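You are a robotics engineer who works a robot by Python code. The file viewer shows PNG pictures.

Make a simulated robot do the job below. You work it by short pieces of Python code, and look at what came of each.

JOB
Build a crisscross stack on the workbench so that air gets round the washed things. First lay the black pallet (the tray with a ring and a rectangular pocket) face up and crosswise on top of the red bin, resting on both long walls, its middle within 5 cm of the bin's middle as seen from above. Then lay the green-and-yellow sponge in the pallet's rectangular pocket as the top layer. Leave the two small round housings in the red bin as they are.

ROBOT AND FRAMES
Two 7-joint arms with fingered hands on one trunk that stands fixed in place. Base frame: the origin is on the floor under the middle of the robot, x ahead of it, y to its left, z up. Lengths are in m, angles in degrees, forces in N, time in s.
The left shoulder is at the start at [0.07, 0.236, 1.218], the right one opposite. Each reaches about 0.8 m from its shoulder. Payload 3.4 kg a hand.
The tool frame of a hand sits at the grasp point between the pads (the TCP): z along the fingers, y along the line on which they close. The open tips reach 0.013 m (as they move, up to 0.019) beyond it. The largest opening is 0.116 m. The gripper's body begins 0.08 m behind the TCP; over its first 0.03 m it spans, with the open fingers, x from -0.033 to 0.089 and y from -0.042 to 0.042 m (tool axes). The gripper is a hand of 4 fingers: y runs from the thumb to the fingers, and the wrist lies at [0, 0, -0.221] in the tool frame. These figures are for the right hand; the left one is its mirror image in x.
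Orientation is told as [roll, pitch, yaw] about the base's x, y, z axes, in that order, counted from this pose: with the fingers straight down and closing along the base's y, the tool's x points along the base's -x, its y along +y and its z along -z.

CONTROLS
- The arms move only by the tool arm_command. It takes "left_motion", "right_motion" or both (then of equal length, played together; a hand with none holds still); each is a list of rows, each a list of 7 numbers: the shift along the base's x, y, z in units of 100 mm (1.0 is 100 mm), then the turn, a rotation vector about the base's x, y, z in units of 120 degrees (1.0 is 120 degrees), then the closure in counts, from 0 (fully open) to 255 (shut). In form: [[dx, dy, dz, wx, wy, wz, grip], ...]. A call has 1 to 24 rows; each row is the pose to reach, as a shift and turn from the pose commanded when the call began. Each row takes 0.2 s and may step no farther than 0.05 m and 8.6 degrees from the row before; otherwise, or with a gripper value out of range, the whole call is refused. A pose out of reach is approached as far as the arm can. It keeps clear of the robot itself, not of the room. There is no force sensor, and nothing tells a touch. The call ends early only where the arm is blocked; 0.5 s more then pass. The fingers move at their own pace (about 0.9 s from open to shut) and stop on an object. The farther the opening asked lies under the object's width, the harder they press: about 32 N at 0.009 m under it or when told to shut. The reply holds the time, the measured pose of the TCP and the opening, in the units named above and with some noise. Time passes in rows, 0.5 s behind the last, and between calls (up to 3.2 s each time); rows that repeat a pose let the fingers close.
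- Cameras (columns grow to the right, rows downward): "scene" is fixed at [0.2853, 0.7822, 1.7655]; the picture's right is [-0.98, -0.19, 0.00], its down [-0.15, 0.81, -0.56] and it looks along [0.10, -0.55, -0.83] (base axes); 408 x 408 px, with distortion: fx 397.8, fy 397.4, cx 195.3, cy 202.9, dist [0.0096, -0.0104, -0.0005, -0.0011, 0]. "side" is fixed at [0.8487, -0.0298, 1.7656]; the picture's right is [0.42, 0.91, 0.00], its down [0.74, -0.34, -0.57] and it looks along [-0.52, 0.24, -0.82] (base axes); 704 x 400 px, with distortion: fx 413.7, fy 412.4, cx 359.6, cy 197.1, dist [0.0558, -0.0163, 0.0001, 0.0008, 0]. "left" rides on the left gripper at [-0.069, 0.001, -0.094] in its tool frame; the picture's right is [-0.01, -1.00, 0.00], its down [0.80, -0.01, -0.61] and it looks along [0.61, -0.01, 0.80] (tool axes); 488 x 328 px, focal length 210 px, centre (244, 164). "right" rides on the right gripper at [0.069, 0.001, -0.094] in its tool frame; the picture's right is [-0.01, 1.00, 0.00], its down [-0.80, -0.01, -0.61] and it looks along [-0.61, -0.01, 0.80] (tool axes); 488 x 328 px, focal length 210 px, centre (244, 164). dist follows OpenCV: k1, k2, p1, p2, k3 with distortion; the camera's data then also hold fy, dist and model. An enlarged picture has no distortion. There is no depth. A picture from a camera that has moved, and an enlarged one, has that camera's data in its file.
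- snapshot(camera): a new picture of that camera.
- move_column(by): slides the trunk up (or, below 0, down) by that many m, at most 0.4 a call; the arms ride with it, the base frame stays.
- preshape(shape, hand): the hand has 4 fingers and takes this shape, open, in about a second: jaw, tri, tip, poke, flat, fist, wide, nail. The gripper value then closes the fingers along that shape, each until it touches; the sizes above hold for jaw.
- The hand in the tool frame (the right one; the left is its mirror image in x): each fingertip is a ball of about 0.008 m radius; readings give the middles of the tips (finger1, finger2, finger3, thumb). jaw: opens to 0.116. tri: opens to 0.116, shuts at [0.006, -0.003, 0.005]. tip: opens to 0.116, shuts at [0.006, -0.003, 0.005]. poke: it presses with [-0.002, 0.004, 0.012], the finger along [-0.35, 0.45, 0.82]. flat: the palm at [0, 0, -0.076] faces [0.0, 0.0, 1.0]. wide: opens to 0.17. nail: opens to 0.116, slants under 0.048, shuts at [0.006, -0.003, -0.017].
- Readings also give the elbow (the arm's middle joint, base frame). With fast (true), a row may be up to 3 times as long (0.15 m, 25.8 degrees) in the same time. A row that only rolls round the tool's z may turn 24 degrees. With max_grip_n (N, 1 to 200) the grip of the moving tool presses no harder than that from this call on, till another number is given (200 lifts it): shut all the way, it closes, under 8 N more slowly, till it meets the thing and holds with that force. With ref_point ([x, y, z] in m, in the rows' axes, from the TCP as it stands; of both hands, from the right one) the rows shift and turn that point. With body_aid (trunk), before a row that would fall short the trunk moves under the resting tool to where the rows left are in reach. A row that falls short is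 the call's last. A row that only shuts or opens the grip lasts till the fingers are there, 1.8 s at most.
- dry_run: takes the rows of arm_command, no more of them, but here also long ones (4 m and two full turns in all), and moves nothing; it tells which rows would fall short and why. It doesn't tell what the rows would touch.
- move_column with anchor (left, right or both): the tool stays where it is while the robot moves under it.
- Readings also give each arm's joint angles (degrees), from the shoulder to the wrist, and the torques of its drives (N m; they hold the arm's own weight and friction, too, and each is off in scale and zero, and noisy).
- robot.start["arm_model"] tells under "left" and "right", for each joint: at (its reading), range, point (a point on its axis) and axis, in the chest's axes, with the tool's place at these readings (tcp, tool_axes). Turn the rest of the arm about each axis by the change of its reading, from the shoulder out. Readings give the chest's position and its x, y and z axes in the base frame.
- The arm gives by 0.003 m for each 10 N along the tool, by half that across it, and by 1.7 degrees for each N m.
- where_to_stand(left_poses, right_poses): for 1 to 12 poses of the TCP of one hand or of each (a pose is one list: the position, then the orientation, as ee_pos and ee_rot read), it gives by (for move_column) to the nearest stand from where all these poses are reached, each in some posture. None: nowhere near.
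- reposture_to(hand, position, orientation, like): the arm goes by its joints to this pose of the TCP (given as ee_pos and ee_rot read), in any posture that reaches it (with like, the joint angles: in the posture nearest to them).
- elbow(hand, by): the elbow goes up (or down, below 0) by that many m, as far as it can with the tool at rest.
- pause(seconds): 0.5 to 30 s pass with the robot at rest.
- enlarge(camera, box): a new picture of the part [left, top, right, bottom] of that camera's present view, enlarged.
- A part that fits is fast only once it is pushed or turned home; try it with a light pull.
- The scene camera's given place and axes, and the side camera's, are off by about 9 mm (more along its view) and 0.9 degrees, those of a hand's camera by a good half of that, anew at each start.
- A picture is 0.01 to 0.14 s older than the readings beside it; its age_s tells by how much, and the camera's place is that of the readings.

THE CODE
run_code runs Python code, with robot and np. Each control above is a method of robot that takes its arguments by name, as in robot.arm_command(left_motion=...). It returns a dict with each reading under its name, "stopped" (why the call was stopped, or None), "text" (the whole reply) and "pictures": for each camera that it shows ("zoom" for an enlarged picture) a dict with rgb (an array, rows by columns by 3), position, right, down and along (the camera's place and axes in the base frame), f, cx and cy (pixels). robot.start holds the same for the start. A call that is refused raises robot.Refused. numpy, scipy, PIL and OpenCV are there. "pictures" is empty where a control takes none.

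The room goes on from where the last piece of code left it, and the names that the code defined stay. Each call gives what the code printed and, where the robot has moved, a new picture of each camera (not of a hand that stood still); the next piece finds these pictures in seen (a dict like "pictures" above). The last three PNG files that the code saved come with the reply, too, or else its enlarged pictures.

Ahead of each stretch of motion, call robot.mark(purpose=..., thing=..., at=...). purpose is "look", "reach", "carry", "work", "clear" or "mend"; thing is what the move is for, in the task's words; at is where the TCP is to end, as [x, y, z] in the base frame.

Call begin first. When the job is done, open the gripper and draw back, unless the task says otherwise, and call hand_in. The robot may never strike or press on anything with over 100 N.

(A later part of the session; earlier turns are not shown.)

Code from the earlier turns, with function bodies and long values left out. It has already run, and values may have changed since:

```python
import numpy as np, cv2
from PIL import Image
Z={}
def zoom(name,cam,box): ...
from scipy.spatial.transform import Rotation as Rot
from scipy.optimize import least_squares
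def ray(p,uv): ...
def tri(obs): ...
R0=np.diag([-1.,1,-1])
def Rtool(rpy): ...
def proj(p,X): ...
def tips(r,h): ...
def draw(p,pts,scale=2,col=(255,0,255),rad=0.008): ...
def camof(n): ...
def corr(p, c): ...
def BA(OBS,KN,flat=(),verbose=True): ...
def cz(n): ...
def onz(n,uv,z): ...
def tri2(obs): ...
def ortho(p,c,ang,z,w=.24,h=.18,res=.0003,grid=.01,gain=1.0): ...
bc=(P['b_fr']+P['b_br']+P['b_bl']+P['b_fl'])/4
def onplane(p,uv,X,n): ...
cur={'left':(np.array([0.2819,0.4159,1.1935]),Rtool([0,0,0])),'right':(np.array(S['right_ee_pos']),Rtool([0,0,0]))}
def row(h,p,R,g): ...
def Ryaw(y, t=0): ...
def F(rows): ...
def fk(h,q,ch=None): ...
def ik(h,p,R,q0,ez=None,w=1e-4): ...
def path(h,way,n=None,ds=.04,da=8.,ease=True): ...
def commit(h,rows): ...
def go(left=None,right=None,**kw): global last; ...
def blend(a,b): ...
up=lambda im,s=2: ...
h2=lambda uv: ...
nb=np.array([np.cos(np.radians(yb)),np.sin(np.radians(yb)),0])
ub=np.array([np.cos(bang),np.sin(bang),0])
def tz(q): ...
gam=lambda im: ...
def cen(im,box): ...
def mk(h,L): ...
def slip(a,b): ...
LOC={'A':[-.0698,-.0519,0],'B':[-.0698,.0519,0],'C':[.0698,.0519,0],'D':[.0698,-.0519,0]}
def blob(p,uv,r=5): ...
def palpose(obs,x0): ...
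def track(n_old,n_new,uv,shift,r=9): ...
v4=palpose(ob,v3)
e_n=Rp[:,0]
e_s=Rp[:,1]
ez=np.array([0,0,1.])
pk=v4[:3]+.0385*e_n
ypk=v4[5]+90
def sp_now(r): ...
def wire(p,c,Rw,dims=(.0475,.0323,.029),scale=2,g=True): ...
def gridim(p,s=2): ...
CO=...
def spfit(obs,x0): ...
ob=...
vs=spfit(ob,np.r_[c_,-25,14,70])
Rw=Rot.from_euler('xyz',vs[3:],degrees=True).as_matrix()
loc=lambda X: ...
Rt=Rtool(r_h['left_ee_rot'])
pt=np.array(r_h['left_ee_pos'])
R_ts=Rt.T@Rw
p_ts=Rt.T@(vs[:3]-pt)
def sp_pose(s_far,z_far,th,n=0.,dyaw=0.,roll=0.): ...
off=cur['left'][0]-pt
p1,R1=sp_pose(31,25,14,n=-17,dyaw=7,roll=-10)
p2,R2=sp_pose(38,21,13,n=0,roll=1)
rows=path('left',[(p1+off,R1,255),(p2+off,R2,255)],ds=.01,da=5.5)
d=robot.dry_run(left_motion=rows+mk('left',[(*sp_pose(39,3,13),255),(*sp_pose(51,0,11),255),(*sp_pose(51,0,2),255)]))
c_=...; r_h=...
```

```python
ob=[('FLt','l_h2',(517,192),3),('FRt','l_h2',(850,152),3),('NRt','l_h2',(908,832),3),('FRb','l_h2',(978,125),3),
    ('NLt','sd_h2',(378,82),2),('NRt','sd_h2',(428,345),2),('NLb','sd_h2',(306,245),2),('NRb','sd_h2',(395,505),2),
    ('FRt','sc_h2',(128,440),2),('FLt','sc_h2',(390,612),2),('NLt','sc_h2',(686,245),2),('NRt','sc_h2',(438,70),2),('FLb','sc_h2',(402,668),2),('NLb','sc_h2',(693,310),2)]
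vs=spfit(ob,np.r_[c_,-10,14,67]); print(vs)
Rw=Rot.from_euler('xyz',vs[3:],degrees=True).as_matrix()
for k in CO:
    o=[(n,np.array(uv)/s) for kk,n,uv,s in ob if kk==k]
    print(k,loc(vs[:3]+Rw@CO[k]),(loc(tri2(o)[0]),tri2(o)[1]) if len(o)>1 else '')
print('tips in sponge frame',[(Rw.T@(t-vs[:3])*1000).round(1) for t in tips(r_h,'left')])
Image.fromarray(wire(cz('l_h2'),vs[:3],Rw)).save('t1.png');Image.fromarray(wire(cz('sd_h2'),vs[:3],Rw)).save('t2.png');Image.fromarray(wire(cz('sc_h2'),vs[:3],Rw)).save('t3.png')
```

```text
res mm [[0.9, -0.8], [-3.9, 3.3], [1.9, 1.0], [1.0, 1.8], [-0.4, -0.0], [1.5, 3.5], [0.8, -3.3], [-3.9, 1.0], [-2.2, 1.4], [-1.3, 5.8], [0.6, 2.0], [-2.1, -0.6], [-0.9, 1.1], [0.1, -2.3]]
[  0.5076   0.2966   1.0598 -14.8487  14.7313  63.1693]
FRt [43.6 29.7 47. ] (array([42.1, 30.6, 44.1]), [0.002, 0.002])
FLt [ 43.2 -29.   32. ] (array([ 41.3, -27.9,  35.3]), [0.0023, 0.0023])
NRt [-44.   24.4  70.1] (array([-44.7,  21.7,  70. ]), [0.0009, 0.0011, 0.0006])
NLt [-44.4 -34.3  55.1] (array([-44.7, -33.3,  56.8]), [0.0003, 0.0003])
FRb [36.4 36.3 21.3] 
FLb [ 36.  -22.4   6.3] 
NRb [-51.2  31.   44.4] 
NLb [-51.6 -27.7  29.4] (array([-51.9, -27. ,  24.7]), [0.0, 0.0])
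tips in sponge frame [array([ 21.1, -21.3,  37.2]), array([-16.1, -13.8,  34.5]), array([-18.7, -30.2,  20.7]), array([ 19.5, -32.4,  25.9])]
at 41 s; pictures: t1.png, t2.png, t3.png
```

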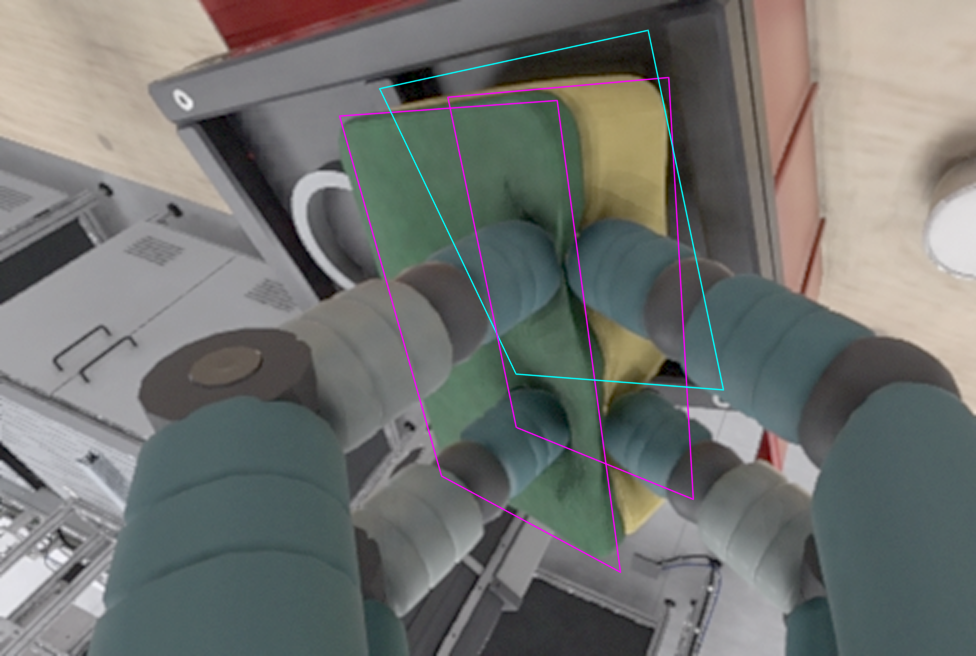

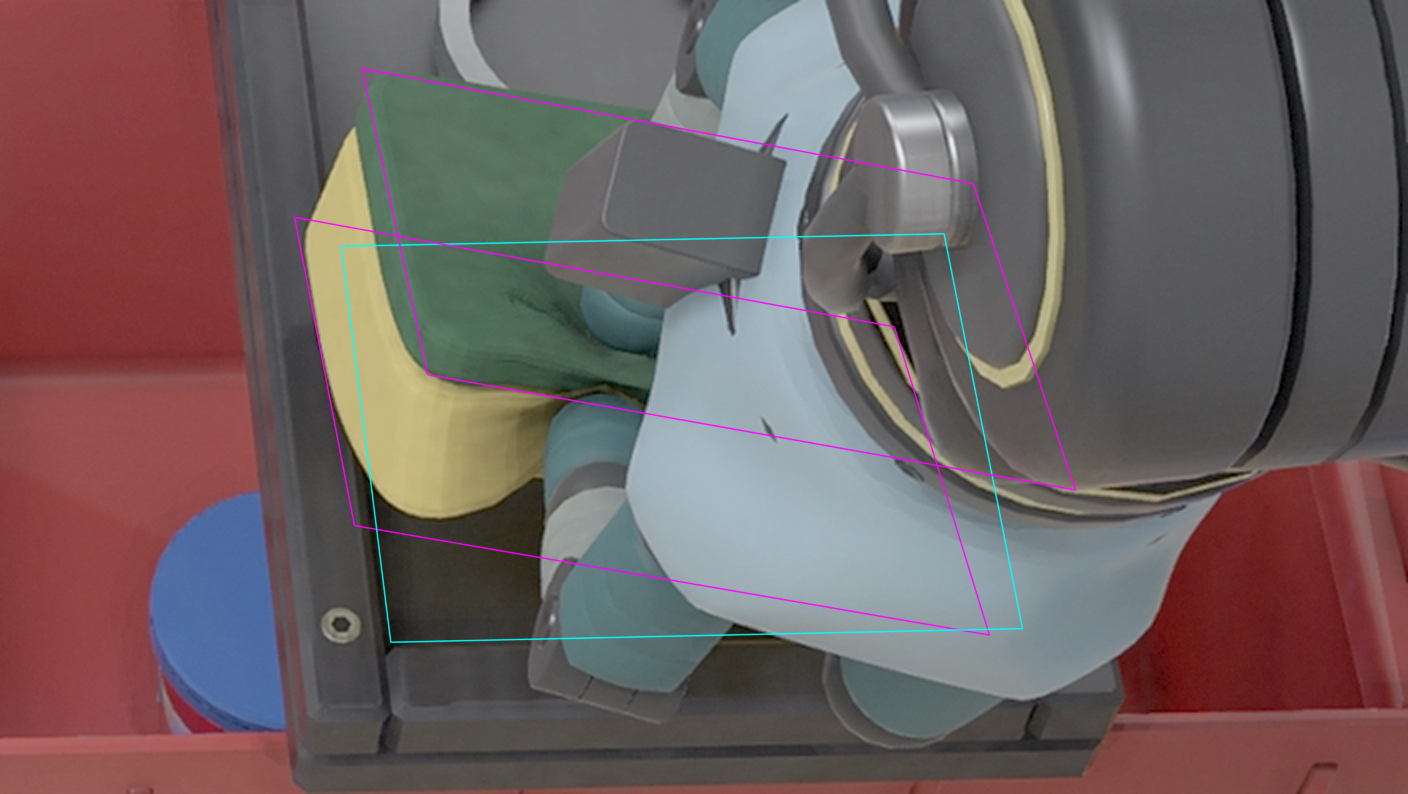

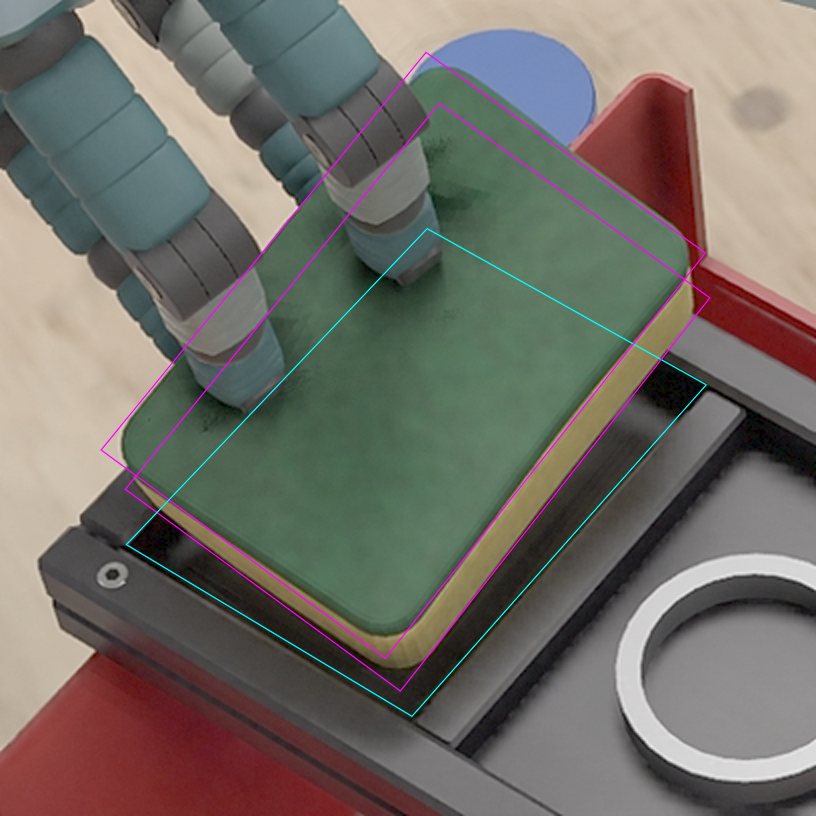

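```python
Rt=Rtool(r_h['left_ee_rot']); pt=np.array(r_h['left_ee_pos'])
R_ts=Rt.T@Rw; p_ts=Rt.T@(vs[:3]-pt); off=cur['left'][0]-pt; print(off)
PIN=np.array([0,-.024,.028]); pin_t=p_ts+R_ts@PIN
def pose2(s_far,z_far,th,n=0.,roll=0.,rigid=-14.,dyaw=0.):
    Ra=Rot.from_euler('xyz',[roll,th,ypk+dyaw],degrees=True).as_matrix()
    Rr=Rot.from_euler('xyz',[rigid,th,ypk+dyaw],degrees=True).as_matrix()
    pin=pk+e_s*s_far/1000+ez*z_far/1000+e_n*n/1000-Ra[:,0]*.0475+Ra@PIN
    R=Rr@R_ts.T
    return pin-R@pin_t+off,R
seq=[pose2(39,12,14.5,n=3,roll=-14.5,rigid=-14.5,dyaw=-1.7),pose2(40,8.5,14,n=-.5,roll=-14),pose2(41,4.5,14,n=-.5,roll=-7),pose2(42,1.5,13.5,n=-.5,roll=-1),pose2(47,1,12.5,n=-.5),pose2(51.5,1,11.5,n=-.5)]
for p,R in seq: print(p,Rot.from_matrix(R@R0.T).as_euler('xyz',degrees=True),[loc(p-off+R@np.array(t)).tolist() for t in r_h['left_fingertips']])
rows=mk('left',[(p,R,255) for p,R in seq])
robot.mark(purpose='carry',thing='green-and-yellow sponge',at=[float(x) for x in pose2(50,1,3)[0]])
d=robot.dry_run(left_motion=rows+mk('left',[(*pose2(50,1,3),255)])); print(d['text'])
def views(c=None,Rw=None):
    zoom('l_h2','left',[100,40,320,260]); zoom('sd_h2','side',[403,188,483,245]); zoom('sc_h2','scene',[98,160,168,230])
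    Image.fromarray(wire(cz('l_h2'),c,Rw,scale=2)).save('t1.png');Image.fromarray(wire(cz('sd_h2'),c,Rw)).save('t2.png');Image.fromarray(wire(cz('sc_h2'),c,Rw)).save('t3.png')
if 'every row is in reach' in d['text']:
    go(left=rows); print([loc(t).tolist() for t in tips(last,'left')]); views()
```

```text
[ 0.0012  0.0015 -0.003 ]
[0.5304 0.2989 1.0906] [23.5803  8.7386 53.7276] [[23.5, 13.8, 58.6], [-13.4, 6.2, 63.6], [-18.8, 25.4, 55.3], [19.5, 27.3, 51.1]]
[0.529  0.3008 1.0866] [24.1594  8.3424 55.3905] [[24.4, 11.1, 54.9], [-12.8, 4.5, 59.6], [-17.6, 23.8, 51.1], [20.8, 24.7, 47.2]]
[0.5327 0.2997 1.0804] [24.1594  8.3424 55.3905] [[24.8, 15.0, 48.7], [-12.3, 8.4, 53.5], [-17.1, 27.7, 44.9], [21.3, 28.6, 41.0]]
[0.5356 0.2985 1.0749] [24.2577  7.852  55.4043] [[24.9, 18.1, 43.3], [-12.3, 11.5, 47.7], [-17.0, 30.8, 39.2], [21.4, 31.7, 35.6]]
[0.5377 0.3022 1.0733] [24.4537  6.8711 55.4294] [[29.1, 18.6, 42.1], [-8.2, 12.0, 45.9], [-12.7, 31.3, 37.2], [25.7, 32.2, 34.4]]
[0.5392 0.3057 1.0726] [24.6489  5.8901 55.4511] [[32.9, 18.6, 41.8], [-4.4, 12.0, 44.9], [-8.9, 31.3, 36.2], [29.7, 32.2, 34.0]]
every row is in reach
left fingertips at the last pose, as now bent (base frame): [[0.534, 0.321, 1.072], [0.513, 0.29, 1.07], [0.53, 0.279, 1.061], [0.545, 0.314, 1.064]]
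clock: 43.9
left_ee_pos: [0.5378, 0.3043, 1.0748]
left_ee_rot: [24.7, 5.9, 55.3]
left_opening: 0.0034
left_shape: wide
left_fingertips: [[-0.0189, 0.015, 0.0029], [0.0191, 0.014, 0.0033], [0.0188, -0.0076, 0.003], [-0.0192, -0.0009, 0.0042]]
left_joint angles: [104.9, 25.0, -112.6, 44.1, -71.8, 113.9, -20.3]
left_joint torques: [21.84, 0.18, 4.15, -0.88, -0.17, 0.1, 0.01]
left_elbow: [0.3243, 0.3273, 1.2741]
right_ee_pos: [0.4278, -0.164, 1.2292]
right_ee_rot: [-0.1, 0.2, -0.1]
right_opening: 0.1161
right_shape: jaw
right_fingertips: [[0.0192, 0.0657, 0.0052], [-0.0186, 0.0665, 0.0052], [-0.0188, -0.066, 0.0052], [0.0185, -0.0662, 0.0049]]
right_joint angles: [124.2, 41.0, -90.5, 95.3, 118.6, -108.7, -30.9]
right_joint torques: [9.37, -1.62, 5.74, -1.95, -0.03, -0.07, -0.04]
right_elbow: [0.2587, -0.3935, 1.3418]
left joints allow a turn about the tool's z of: [150.0, -200.0]
trunk travel left (down, up): [-0.72, 0.22]
chest position: [0.0029, 0.0, 1.2157]
chest axes: [[1.0, 0.0, -0.003], [0.0, 1.0, 0.0002], [0.003, -0.0002, 1.0]]
stopped None aim [0.5392 0.3057 1.0726] [24.6489  5.8901 55.4511]
[[32.9, 18.4, 41.1], [-4.4, 11.7, 44.2], [-8.8, 30.9, 35.5], [29.7, 31.9, 33.3]]
l_h2 {'position': array([0.6162, 0.3465, 1.1532]), 'right': array([ 0.7269, -0.5447, -0.4182]), 'down': array([-0.2031, -0.7522,  0.6269]), 'along': array([-0.656 , -0.3707, -0.6575]), 'f': 312.9, 'cx': 294.7, 'cy': 184.9, 'age_s': 0.034, 'rgb': (328, 488, 3)}
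sd_h2 {'position': array([ 0.8487, -0.0298,  1.7656]), 'right': array([0.4208, 0.9072, 0.    ]), 'down': array([ 0.7428, -0.3446, -0.574 ]), 'along': array([-0.5207,  0.2415, -0.8189]), 'f': 2873.5, 'cx': -224.8, 'cy': 63.5, 'age_s': 0.043, 'rgb': (397, 704, 3)}
sc_h2 {'position': array([0.2853, 0.7822, 1.7655]), 'right': array([-0.9826, -0.186 ,  0.    ]), 'down': array([-0.1541,  0.8142, -0.5598]), 'along': array([ 0.1041, -0.55  , -0.8286]), 'f': 2317.0, 'cx': 566.2, 'cy': 250.0, 'age_s': 0.03, 'rgb': (408, 408, 3)}
at 44 s; pictures: scene, left, side, t1.png, t2.png, t3.png
```

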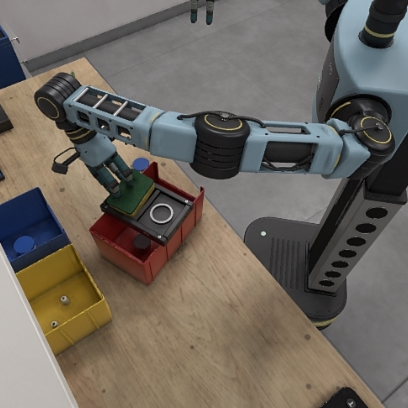

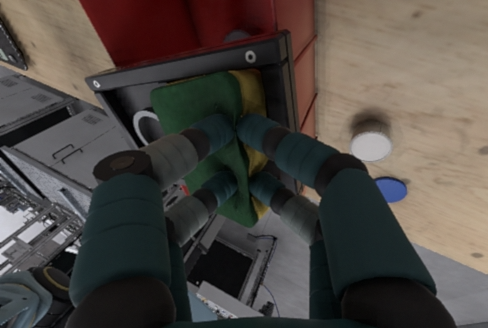

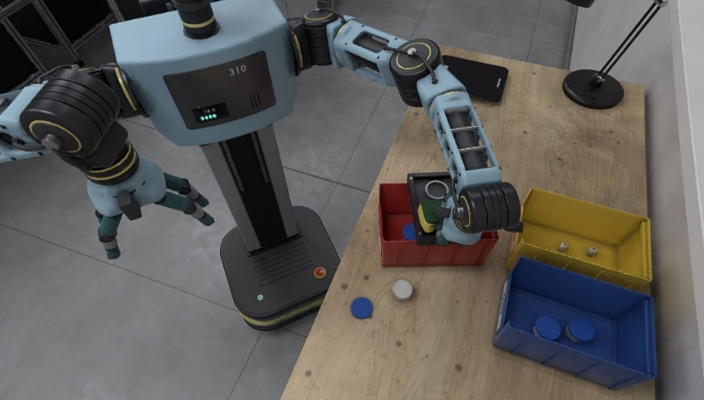

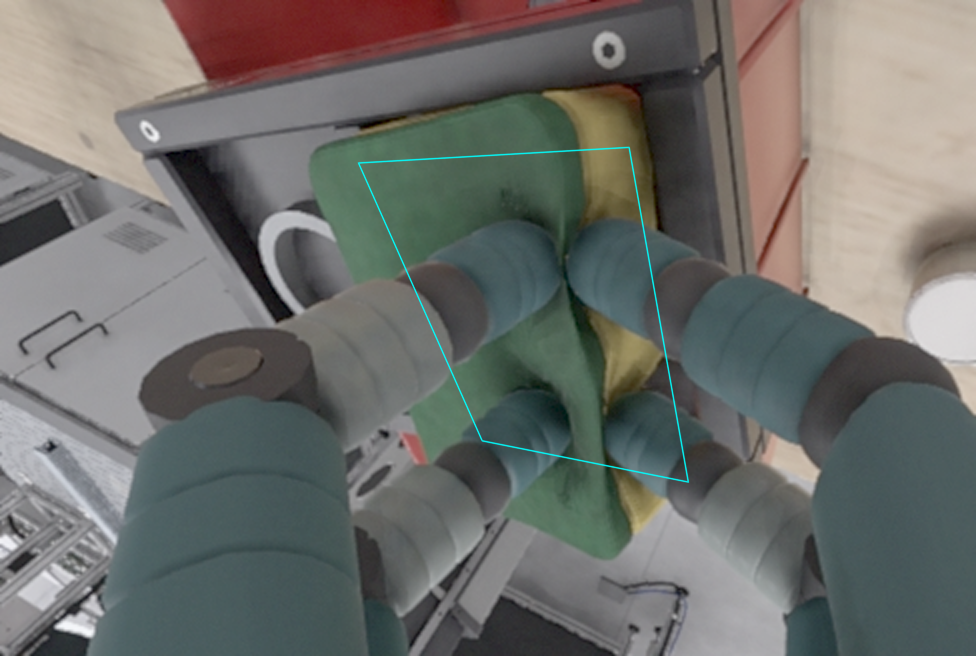

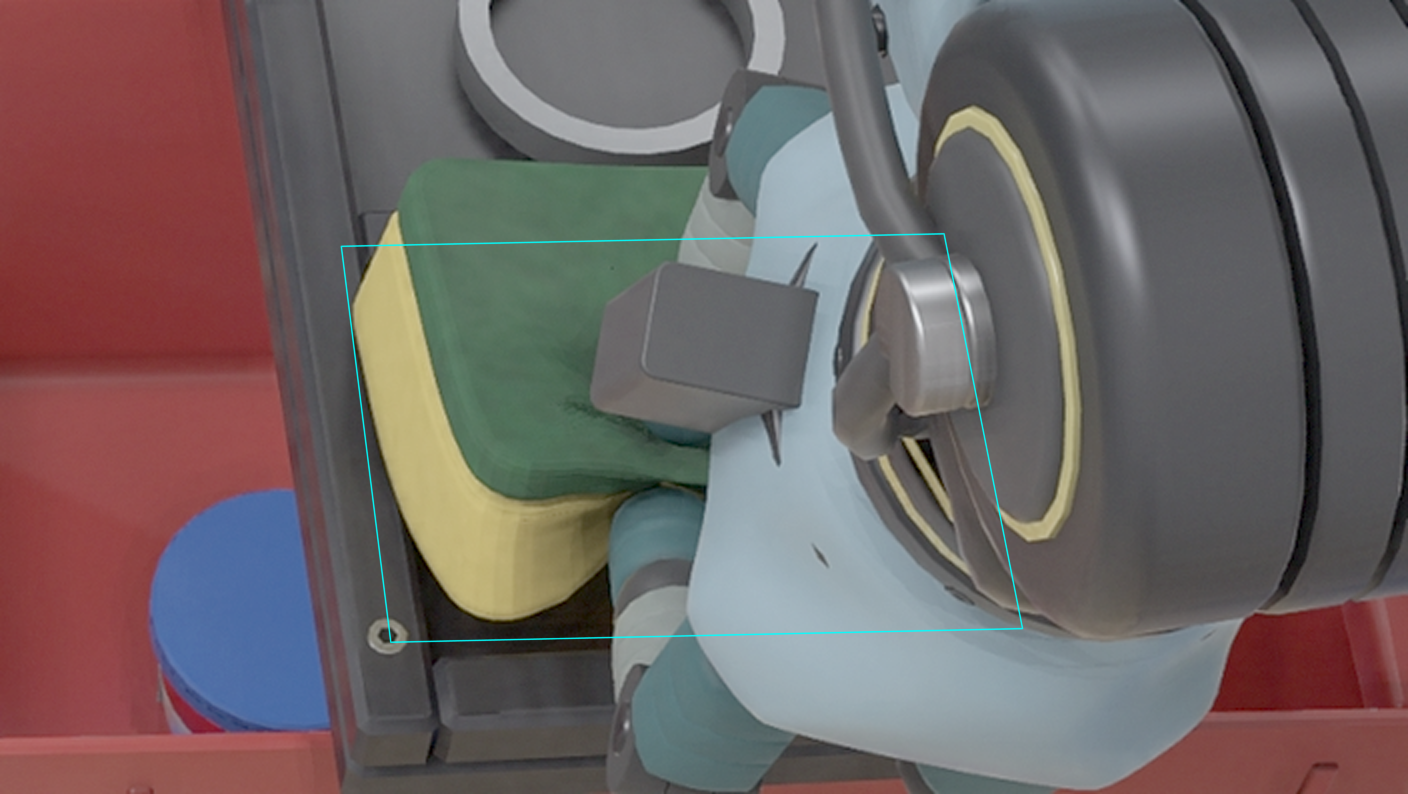

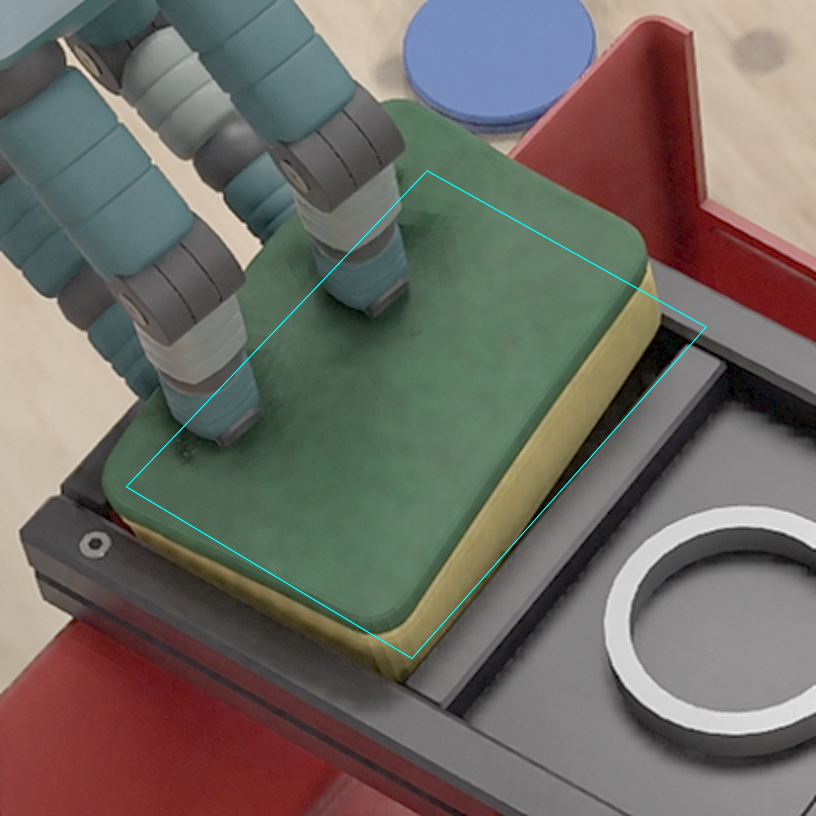

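```python
def measure_pallet(v0,use):
    zoom('sd_pk','side',[400,165,485,250]); zoom('sc_pk','scene',[95,165,198,253])
    Rp=Rot.from_euler('xyz',v0[3:],degrees=True).as_matrix(); ob=[]
    for k,n in use:
        uv=proj(cz(n),v0[:3]+Rp@LOC[k])[0]; u2=blob(Z[n],blob(Z[n],uv+.5,11)+.5,7); ob.append((k,n,u2))
    v=palpose(ob,v0); print(v,'across',(v[:3]-bc)@nb,'along',(v[:3]-bc)@ub); return v
v5=measure_pallet(v4+np.r_[e_s*.005,0,0,2],[('A','sd_pk'),('D','sd_pk'),('A','sc_pk'),('B','sc_pk'),('C','sc_pk')])
pk_old,e_s_old,e_n_old,ypk_old=pk.copy(),e_s.copy(),e_n.copy(),ypk
def setpocket(v):
    global pk,e_s,e_n,ypk
    Rp=Rot.from_euler('z',v[5],degrees=True).as_matrix(); e_n=Rp[:,0]; e_s=Rp[:,1]; pk=v[:3]+.0385*e_n; pk[2]=1.0354; ypk=v[5]+90
setpocket(v5); print('pocket moved',(pk-pk_old)@e_s,(pk-pk_old)@e_n)
ob=[('FLt','l_h2',(315,157),2),('FRt','l_h2',(563,105),2),('NRt','l_h2',(612,555),2),
    ('NLt','sd_h2',(422,168),2),('NRt','sd_h2',(495,465),2),('NLb','sd_h2',(355,315),2),('NRb','sd_h2',(465,605),2),
    ('FRt','sc_h2',(108,480),2),('FLt','sc_h2',(378,612),2),('NLt','sc_h2',(642,242),2),('NRt','sc_h2',(395,102),2),('NLb','sc_h2',(661,318),2)]
vs2=spfit(ob,vs); print(vs2,vs2[5]-ypk)
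Rw2=Rot.from_euler('xyz',vs2[3:],degrees=True).as_matrix()
for k in CO:
    o=[(n,np.array(uv)/s) for kk,n,uv,s in ob if kk==k]
    print(k,loc(vs2[:3]+Rw2@CO[k]),(loc(tri2(o)[0]),tri2(o)[1]) if len(o)>1 else '')
print([loc(t).tolist() for t in tips(last,'left')])
Image.fromarray(wire(cz('sd_h2'),vs2[:3],Rw2)).save('t2.png');Image.fromarray(wire(cz('sc_h2'),vs2[:3],Rw2)).save('t3.png');Image.fromarray(up(gam(Z['sc_pk']['rgb']))).save('t1.png')
```

```text
sd_pk {'position': array([ 0.8487, -0.0298,  1.7656]), 'right': array([0.4208, 0.9072, 0.    ]), 'down': array([ 0.7428, -0.3446, -0.574 ]), 'along': array([-0.5207,  0.2415, -0.8189]), 'f': 1927.6, 'cx': -32.5, 'cy': 149.9, 'age_s': 0.043, 'rgb': (397, 704, 3)}
sc_pk {'position': array([0.2853, 0.7822, 1.7655]), 'right': array([-0.9826, -0.186 ,  0.    ]), 'down': array([-0.1541,  0.8142, -0.5598]), 'along': array([ 0.1041, -0.55  , -0.8286]), 'f': 1578.1, 'cx': 397.2, 'cy': 179.6, 'age_s': 0.03, 'rgb': (408, 408, 3)}
res mm [ 0.1  0.1  0.2  0.   0.1 -0.1 -0.1 -0.   0.3 -0.1]
[  0.4733   0.3245   1.0497  -0.0428   0.3115 -21.6671] across -0.00020472663339140485 along 0.0045692791915961355
pocket moved 0.0052970989558696795 0.0005755727809742395
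res mm [[1.4, -1.8], [-4.3, 5.3], [2.2, 1.9], [-0.3, -0.5], [0.5, 4.6], [1.3, -4.2], [-4.1, 1.6], [-2.3, 1.2], [-1.6, 6.9], [0.8, 1.8], [-3.4, -0.3], [0.1, -1.6]]
[ 0.5109  0.3073  1.0441 -6.275  11.6537 68.485 ] 0.15203521537864617
FRt [48.8 29.7 30.5] (array([47.9, 30.6, 27. ]), [0.0027, 0.0027])
FLt [ 47.3 -30.5  24. ] (array([ 44.8, -29.4,  28. ]), [0.0024, 0.0024])
NRt [-40.1  29.9  48.9] (array([-40.5,  26.4,  48.8]), [0.0015, 0.0013, 0.001])
NLt [-41.6 -30.3  42.4] (array([-41.9, -28.9,  43.7]), [0.0003, 0.0003])
FRb [43.3 32.7  3.7] 
FLb [ 41.8 -27.5  -2.7] 
NRb [-45.6  32.9  22.1] 
NLb [-47.1 -27.3  15.6] (array([-48.2, -25.8,  10.5]), [0.0001, 0.0001])
[[27.1, 18.8, 41.1], [-10.0, 11.0, 44.2], [-15.0, 30.1, 35.5], [23.4, 32.2, 33.3]]
at 44 s; pictures: t2.png, t3.png, t1.png
```

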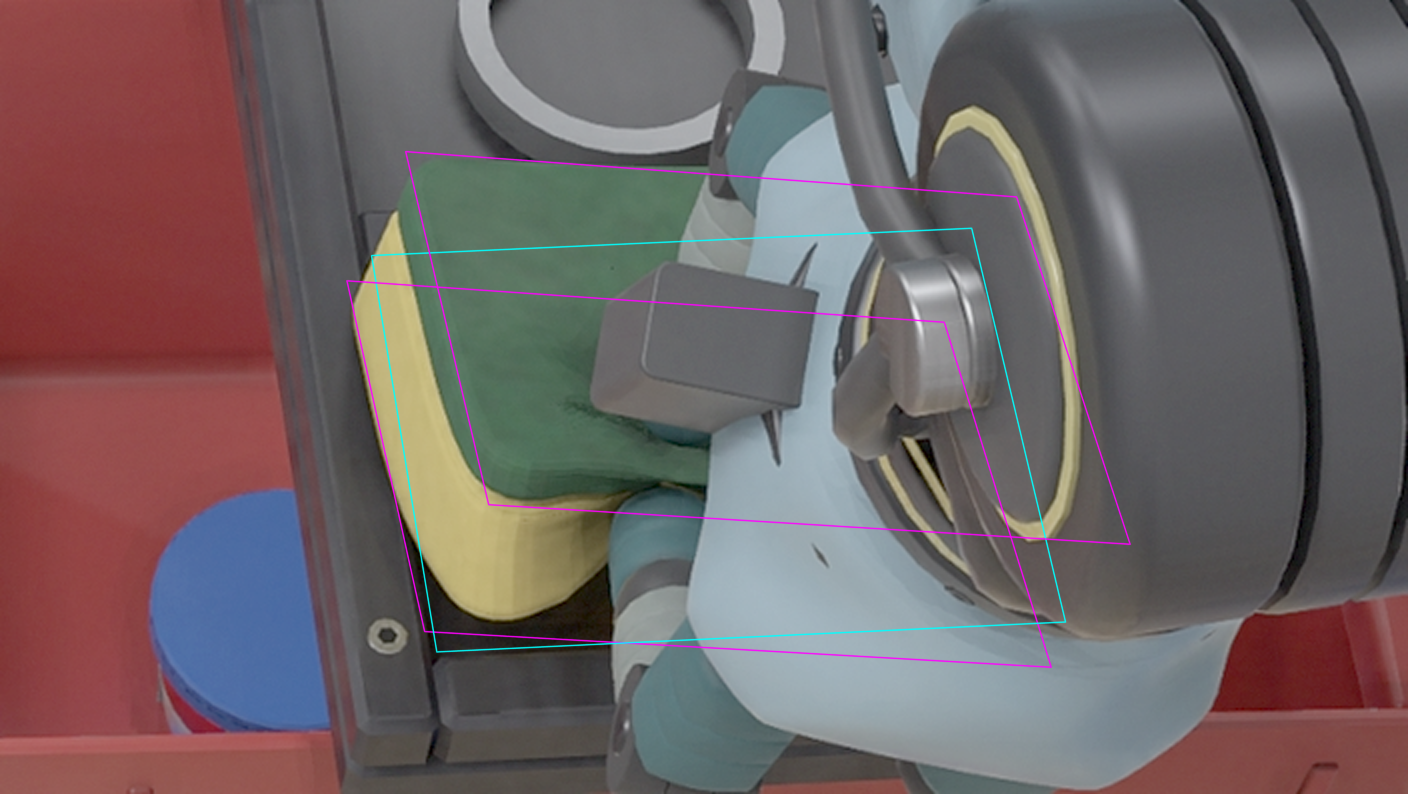

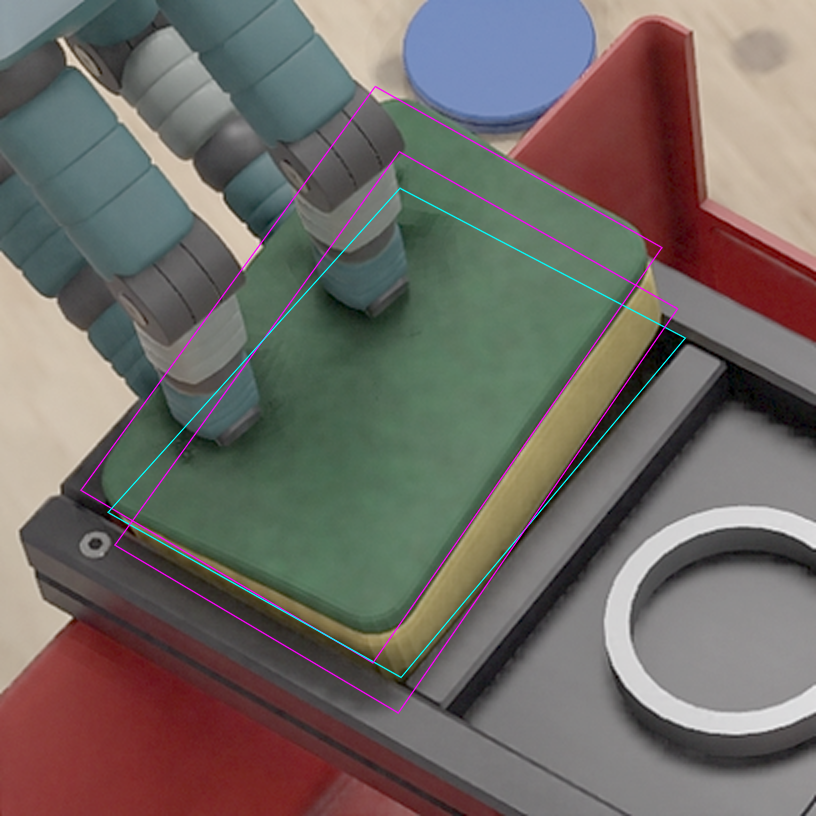

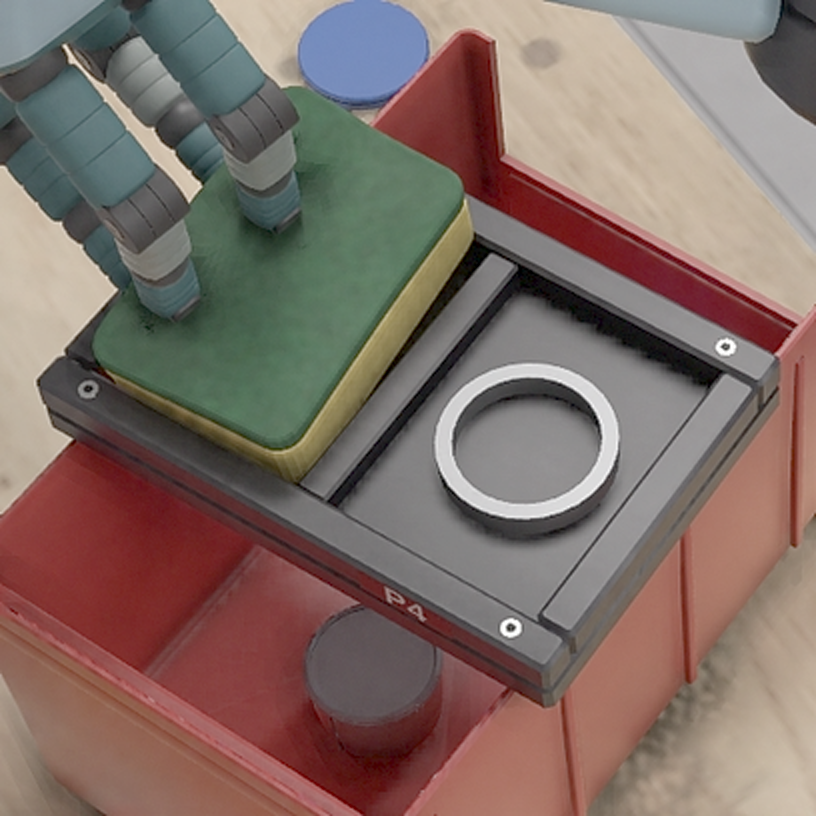

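```python
p0,Rc=cur['left'][0].copy(),cur['left'][1].copy()
piv=pk+e_s*.045+off
def tip_about(a,ds=0,dz=0):
    Q=Rot.from_rotvec(e_n*a,degrees=True).as_matrix()
    return piv+Q@(p0-piv)+e_s*ds+ez*dz,Q@Rc
seq=[tip_about(2.5,.001),tip_about(5,.0025,-.0005),tip_about(7,.004,-.0015),tip_about(8.5,.005,-.0025)]
for p,R in seq: print(p,Rot.from_matrix(R@R0.T).as_euler('xyz',degrees=True),[loc(p-off+R@np.array(t)).tolist() for t in last['left_fingertips']])
rows=mk('left',[(p,R,255) for p,R in seq])
d=robot.dry_run(left_motion=rows); print(d['text'])
zt=loc(seq[-1][0]-off+seq[-1][1]@np.array(last['left_fingertips'][2]))[2]
if 'every row is in reach' in d['text'] and 24<zt<30:
    go(left=rows); print([loc(t).tolist() for t in tips(last,'left')]); views()
```

```text
[0.539  0.305  1.0708] [25.2071  3.4527 55.4966] [[26.2, 19.0, 41.0], [-11.0, 11.3, 42.5], [-15.6, 30.4, 33.5], [22.9, 32.5, 33.0]]
[0.5389 0.3049 1.0684] [25.7625  1.0151 55.5183] [[25.9, 19.0, 39.6], [-11.3, 11.3, 39.4], [-15.5, 30.4, 30.3], [23.0, 32.5, 31.5]]
[0.539  0.3051 1.0659] [26.206  -0.9351 55.5186] [[26.0, 19.0, 37.8], [-11.2, 11.3, 36.4], [-15.1, 30.4, 27.1], [23.4, 32.5, 29.6]]
[0.5391 0.3052 1.0637] [26.539  -2.3977 55.5089] [[26.0, 19.0, 36.2], [-11.1, 11.3, 33.8], [-14.8, 30.4, 24.4], [23.6, 32.5, 27.9]]
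every row is in reach
left fingertips at the last pose, as now bent (base frame): [[0.536, 0.327, 1.07], [0.515, 0.296, 1.068], [0.532, 0.285, 1.058], [0.548, 0.32, 1.062]]
clock: 45.1
left_ee_pos: [0.5374, 0.3017, 1.0662]
left_ee_rot: [26.6, -2.4, 55.6]
left_opening: 0.0035
left_shape: wide
left_fingertips: [[-0.0189, 0.015, 0.0029], [0.0191, 0.014, 0.0033], [0.0188, -0.0076, 0.003], [-0.0192, -0.0009, 0.0042]]
left_joint angles: [106.5, 25.8, -114.8, 52.4, -75.6, 111.1, -12.6]
left_joint torques: [18.2, -0.01, 3.73, -0.89, -0.25, 0.13, 0.02]
left_elbow: [0.3186, 0.3325, 1.2785]
right_ee_pos: [0.4276, -0.1645, 1.2292]
right_ee_rot: [-0.1, 0.2, -0.1]
right_opening: 0.1161
right_shape: jaw
right_fingertips: [[0.0192, 0.0657, 0.0052], [-0.0186, 0.0665, 0.0052], [-0.0188, -0.066, 0.0052], [0.0185, -0.0662, 0.0049]]
right_joint angles: [124.2, 41.0, -90.5, 95.3, 118.6, -108.7, -30.9]
right_joint torques: [9.13, -1.99, 5.78, -2.11, -0.05, -0.06, -0.02]
right_elbow: [0.2587, -0.3935, 1.3418]
left joints allow a turn about the tool's z of: [160.0, -190.0]
trunk travel left (down, up): [-0.72, 0.22]
chest position: [0.0036, -0.0019, 1.2156]
chest axes: [[1.0, -0.0001, -0.0028], [0.0001, 1.0, 0.0006], [0.0028, -0.0006, 1.0]]
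stopped None aim [0.5391 0.3052 1.0637] [26.539  -2.3977 55.5089]
[[24.0, 19.3, 35.7], [-13.2, 11.6, 33.3], [-16.8, 30.7, 23.9], [21.6, 32.7, 27.4]]
l_h2 {'position': array([0.6093, 0.3322, 1.1556]), 'right': array([ 0.7527, -0.4831, -0.4472]), 'down': array([-0.2318, -0.8303,  0.5066]), 'along': array([-0.6161, -0.2777, -0.737 ]), 'f': 312.9, 'cx': 294.7, 'cy': 184.9, 'age_s': 0.036, 'rgb': (328, 488, 3)}
sd_h2 {'position': array([ 0.8487, -0.0298,  1.7656]), 'right': array([0.4208, 0.9072, 0.    ]), 'down': array([ 0.7428, -0.3446, -0.574 ]), 'along': array([-0.5207,  0.2415, -0.8189]), 'f': 2873.5, 'cx': -224.8, 'cy': 63.5, 'age_s': 0.045, 'rgb': (397, 704, 3)}
sc_h2 {'position': array([0.2853, 0.7822, 1.7655]), 'right': array([-0.9826, -0.186 ,  0.    ]), 'down': array([-0.1541,  0.8142, -0.5598]), 'along': array([ 0.1041, -0.55  , -0.8286]), 'f': 2317.0, 'cx': 566.2, 'cy': 250.0, 'age_s': 0.031, 'rgb': (408, 408, 3)}
at 45 s; pictures: scene, left, side, t1.png, t2.png, t3.png
```

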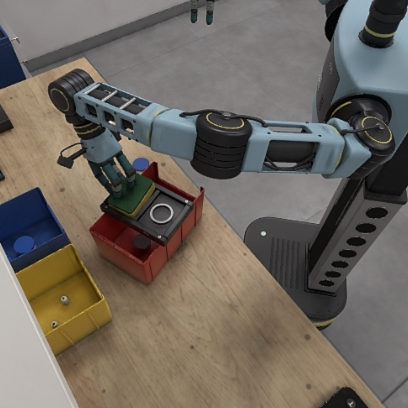

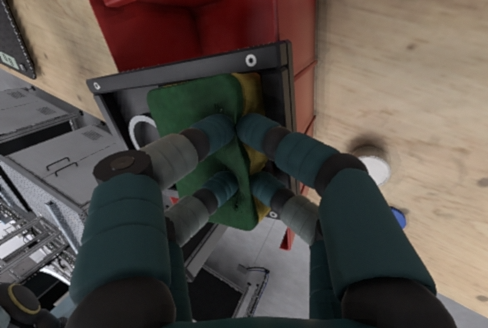

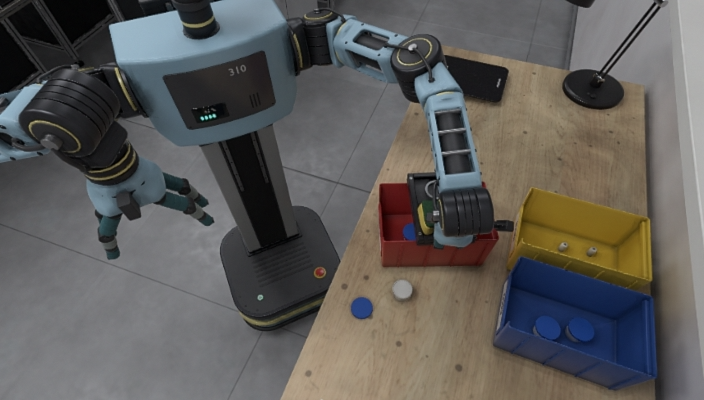

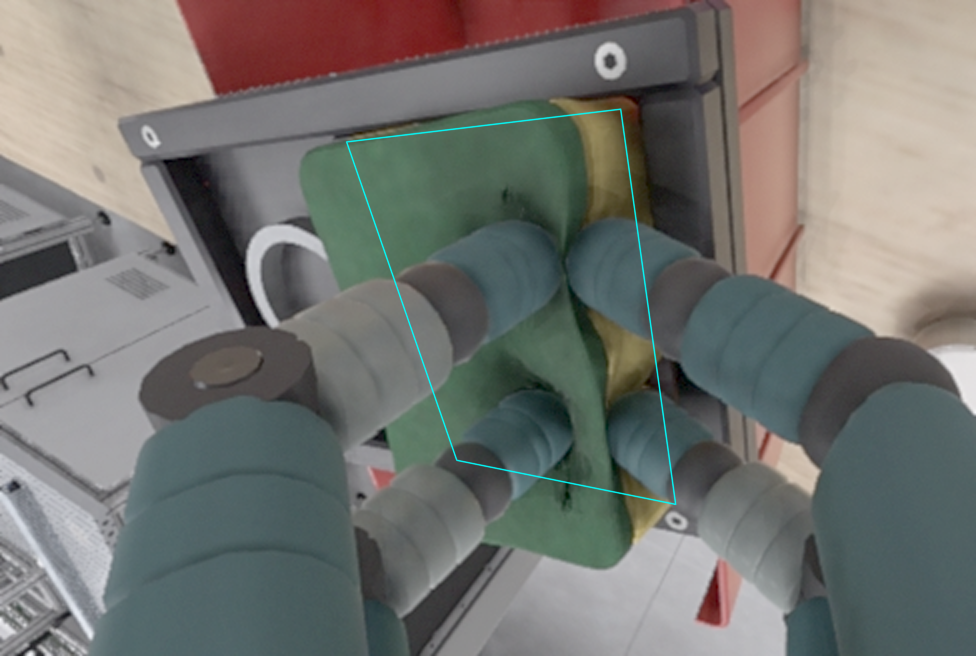

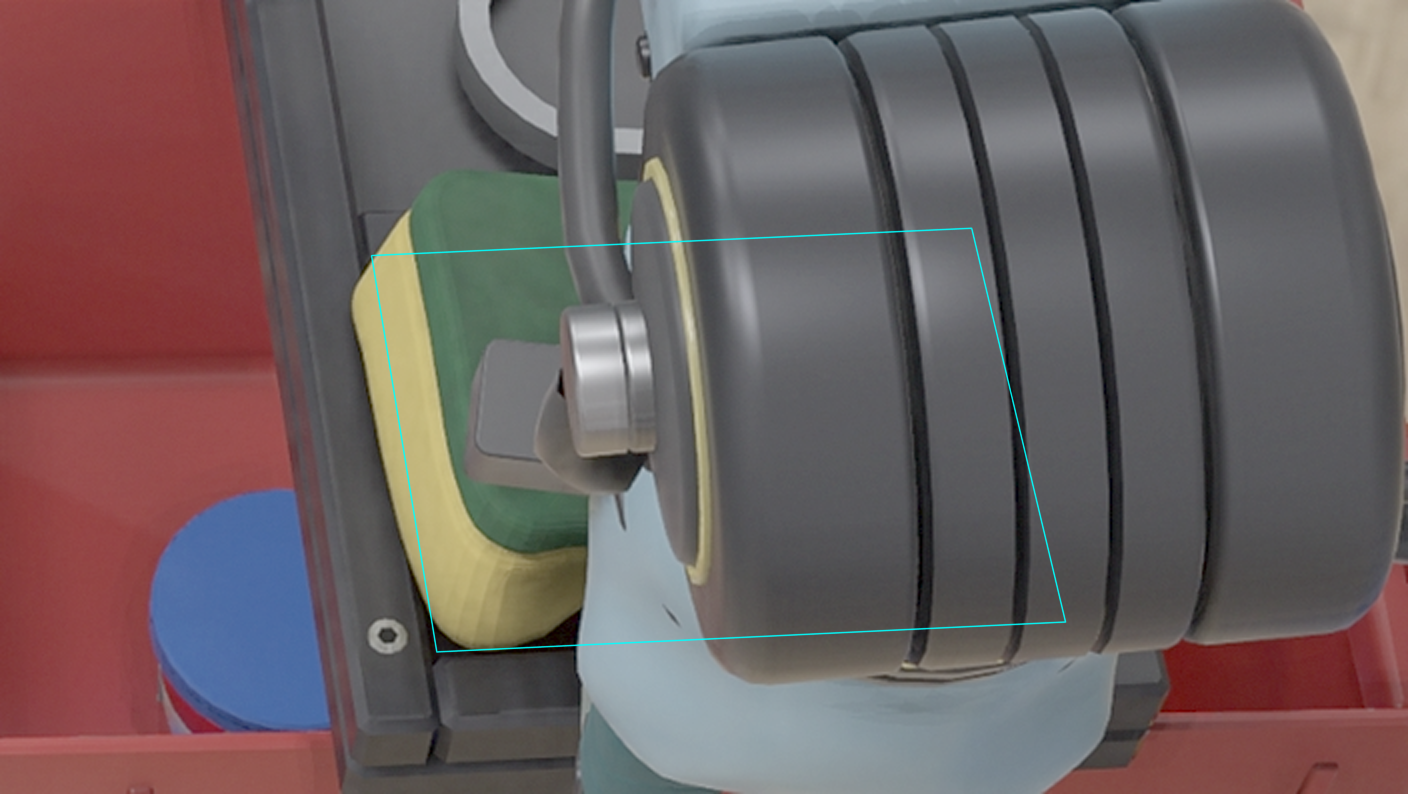

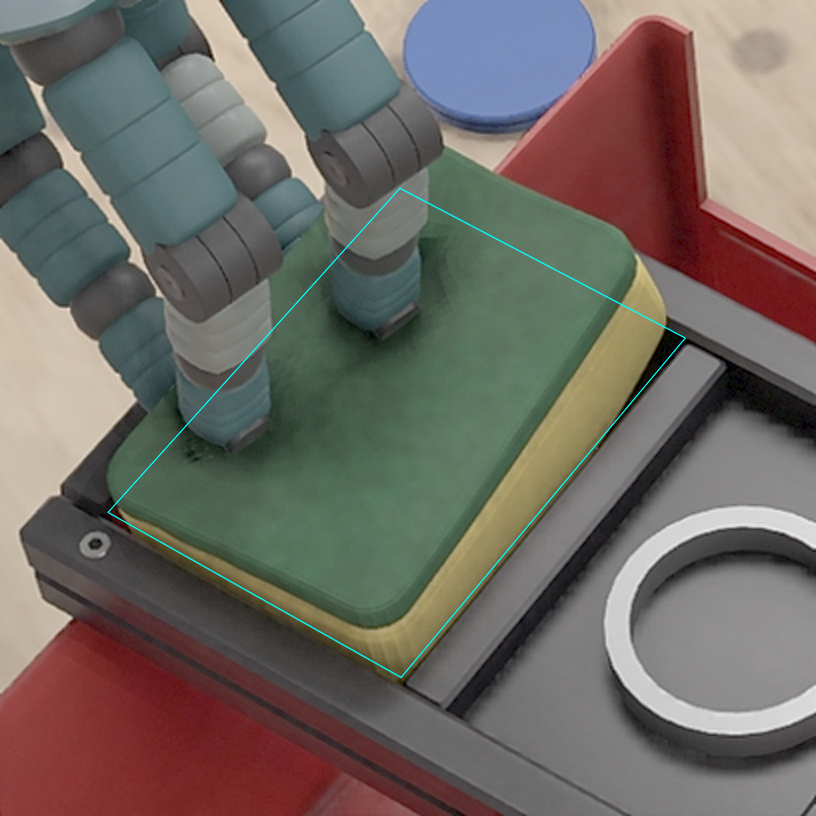

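```python
p0,Rc=cur['left'][0].copy(),cur['left'][1].copy()
def G(o): return int(round(255*(1-o/.17)))
Rpress=Ryaw(ypk,16)
TN=np.array([.019,0,.005])   # middle of the near pair of tips, tool frame (left hand)
print('near pair is at',Rpress@TN@e_s)
def press_pose(s,z,n=0.,R=None):
    R=Rpress if R is None else R
    return pk+e_s*s/1000+e_n*n/1000+ez*z/1000-R@TN+np.array([.0012,.0018,-.002]),R
ph,_=press_pose(-33,68)
robot.mark(purpose='clear',thing='green-and-yellow sponge',at=[float(x) for x in ph])
go(left=mk('left',[(p0+[0,0,.002],Rc,G(.008)),(p0+[0,0,.004],Rc,G(.018)),(p0+[0,0,.007],Rc,G(.030)),(p0+[0,0,.011],Rc,G(.040)),(p0+[0,0,.019],Rc,G(.045)),(p0+[0,0,.032],Rc,G(.045))]))
print([loc(t).tolist() for t in tips(last,'left')])
views()
```

```text
near pair is at -0.016885785443743067
clock: 46.8
left_ee_pos: [0.537, 0.3033, 1.0953]
left_ee_rot: [26.5, -2.6, 55.5]
left_opening: 0.0457
left_shape: wide
left_fingertips: [[-0.0192, 0.0299, 0.0049], [0.0189, 0.0316, 0.0051], [0.0189, -0.0309, 0.0048], [-0.0189, -0.0308, 0.0034]]
left_joint angles: [109.0, 25.2, -114.1, 50.9, -75.5, 114.3, -13.7]
left_joint torques: [21.79, -0.69, 4.75, -1.13, -0.1, 0.3, -0.05]
left_elbow: [0.3186, 0.3272, 1.2895]
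right_ee_pos: [0.4276, -0.164, 1.2294]
right_ee_rot: [-0.1, 0.2, -0.1]
right_opening: 0.1161
right_shape: jaw
right_fingertips: [[0.0192, 0.0657, 0.0052], [-0.0186, 0.0665, 0.0052], [-0.0188, -0.066, 0.0052], [0.0185, -0.0662, 0.0049]]
right_joint angles: [124.2, 41.0, -90.5, 95.3, 118.6, -108.7, -30.9]
right_joint torques: [9.12, -1.9, 5.64, -2.2, -0.05, -0.06, -0.07]
right_elbow: [0.2564, -0.3935, 1.3434]
left joints allow a turn about the tool's z of: [150.0, -190.0]
trunk travel left (down, up): [-0.72, 0.22]
chest position: [0.0037, -0.0004, 1.2172]
chest axes: [[1.0, 0.0, -0.003], [0.0, 1.0, 0.0001], [0.003, -0.0001, 1.0]]
stopped None aim [0.5391 0.3052 1.0957] [26.539  -2.3977 55.5089]
[[28.6, 4.5, 69.7], [-8.2, -5.5, 68.6], [-19.5, 49.4, 41.0], [17.2, 58.3, 44.0]]
l_h2 {'position': array([0.6086, 0.3331, 1.1847]), 'right': array([ 0.7533, -0.4831, -0.4462]), 'down': array([-0.2335, -0.8308,  0.5052]), 'along': array([-0.6148, -0.2764, -0.7387]), 'f': 312.9, 'cx': 294.7, 'cy': 184.9, 'age_s': 0.038, 'rgb': (328, 488, 3)}
sd_h2 {'position': array([ 0.8487, -0.0298,  1.7656]), 'right': array([0.4208, 0.9072, 0.    ]), 'down': array([ 0.7428, -0.3446, -0.574 ]), 'along': array([-0.5207,  0.2415, -0.8189]), 'f': 2873.5, 'cx': -224.8, 'cy': 63.5, 'age_s': 0.014, 'rgb': (397, 704, 3)}
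sc_h2 {'position': array([0.2853, 0.7822, 1.7655]), 'right': array([-0.9826, -0.186 ,  0.    ]), 'down': array([-0.1541,  0.8142, -0.5598]), 'along': array([ 0.1041, -0.55  , -0.8286]), 'f': 2317.0, 'cx': 566.2, 'cy': 250.0, 'age_s': 0.034, 'rgb': (408, 408, 3)}
at 47 s; pictures: scene, left, side, t1.png, t2.png, t3.png
```

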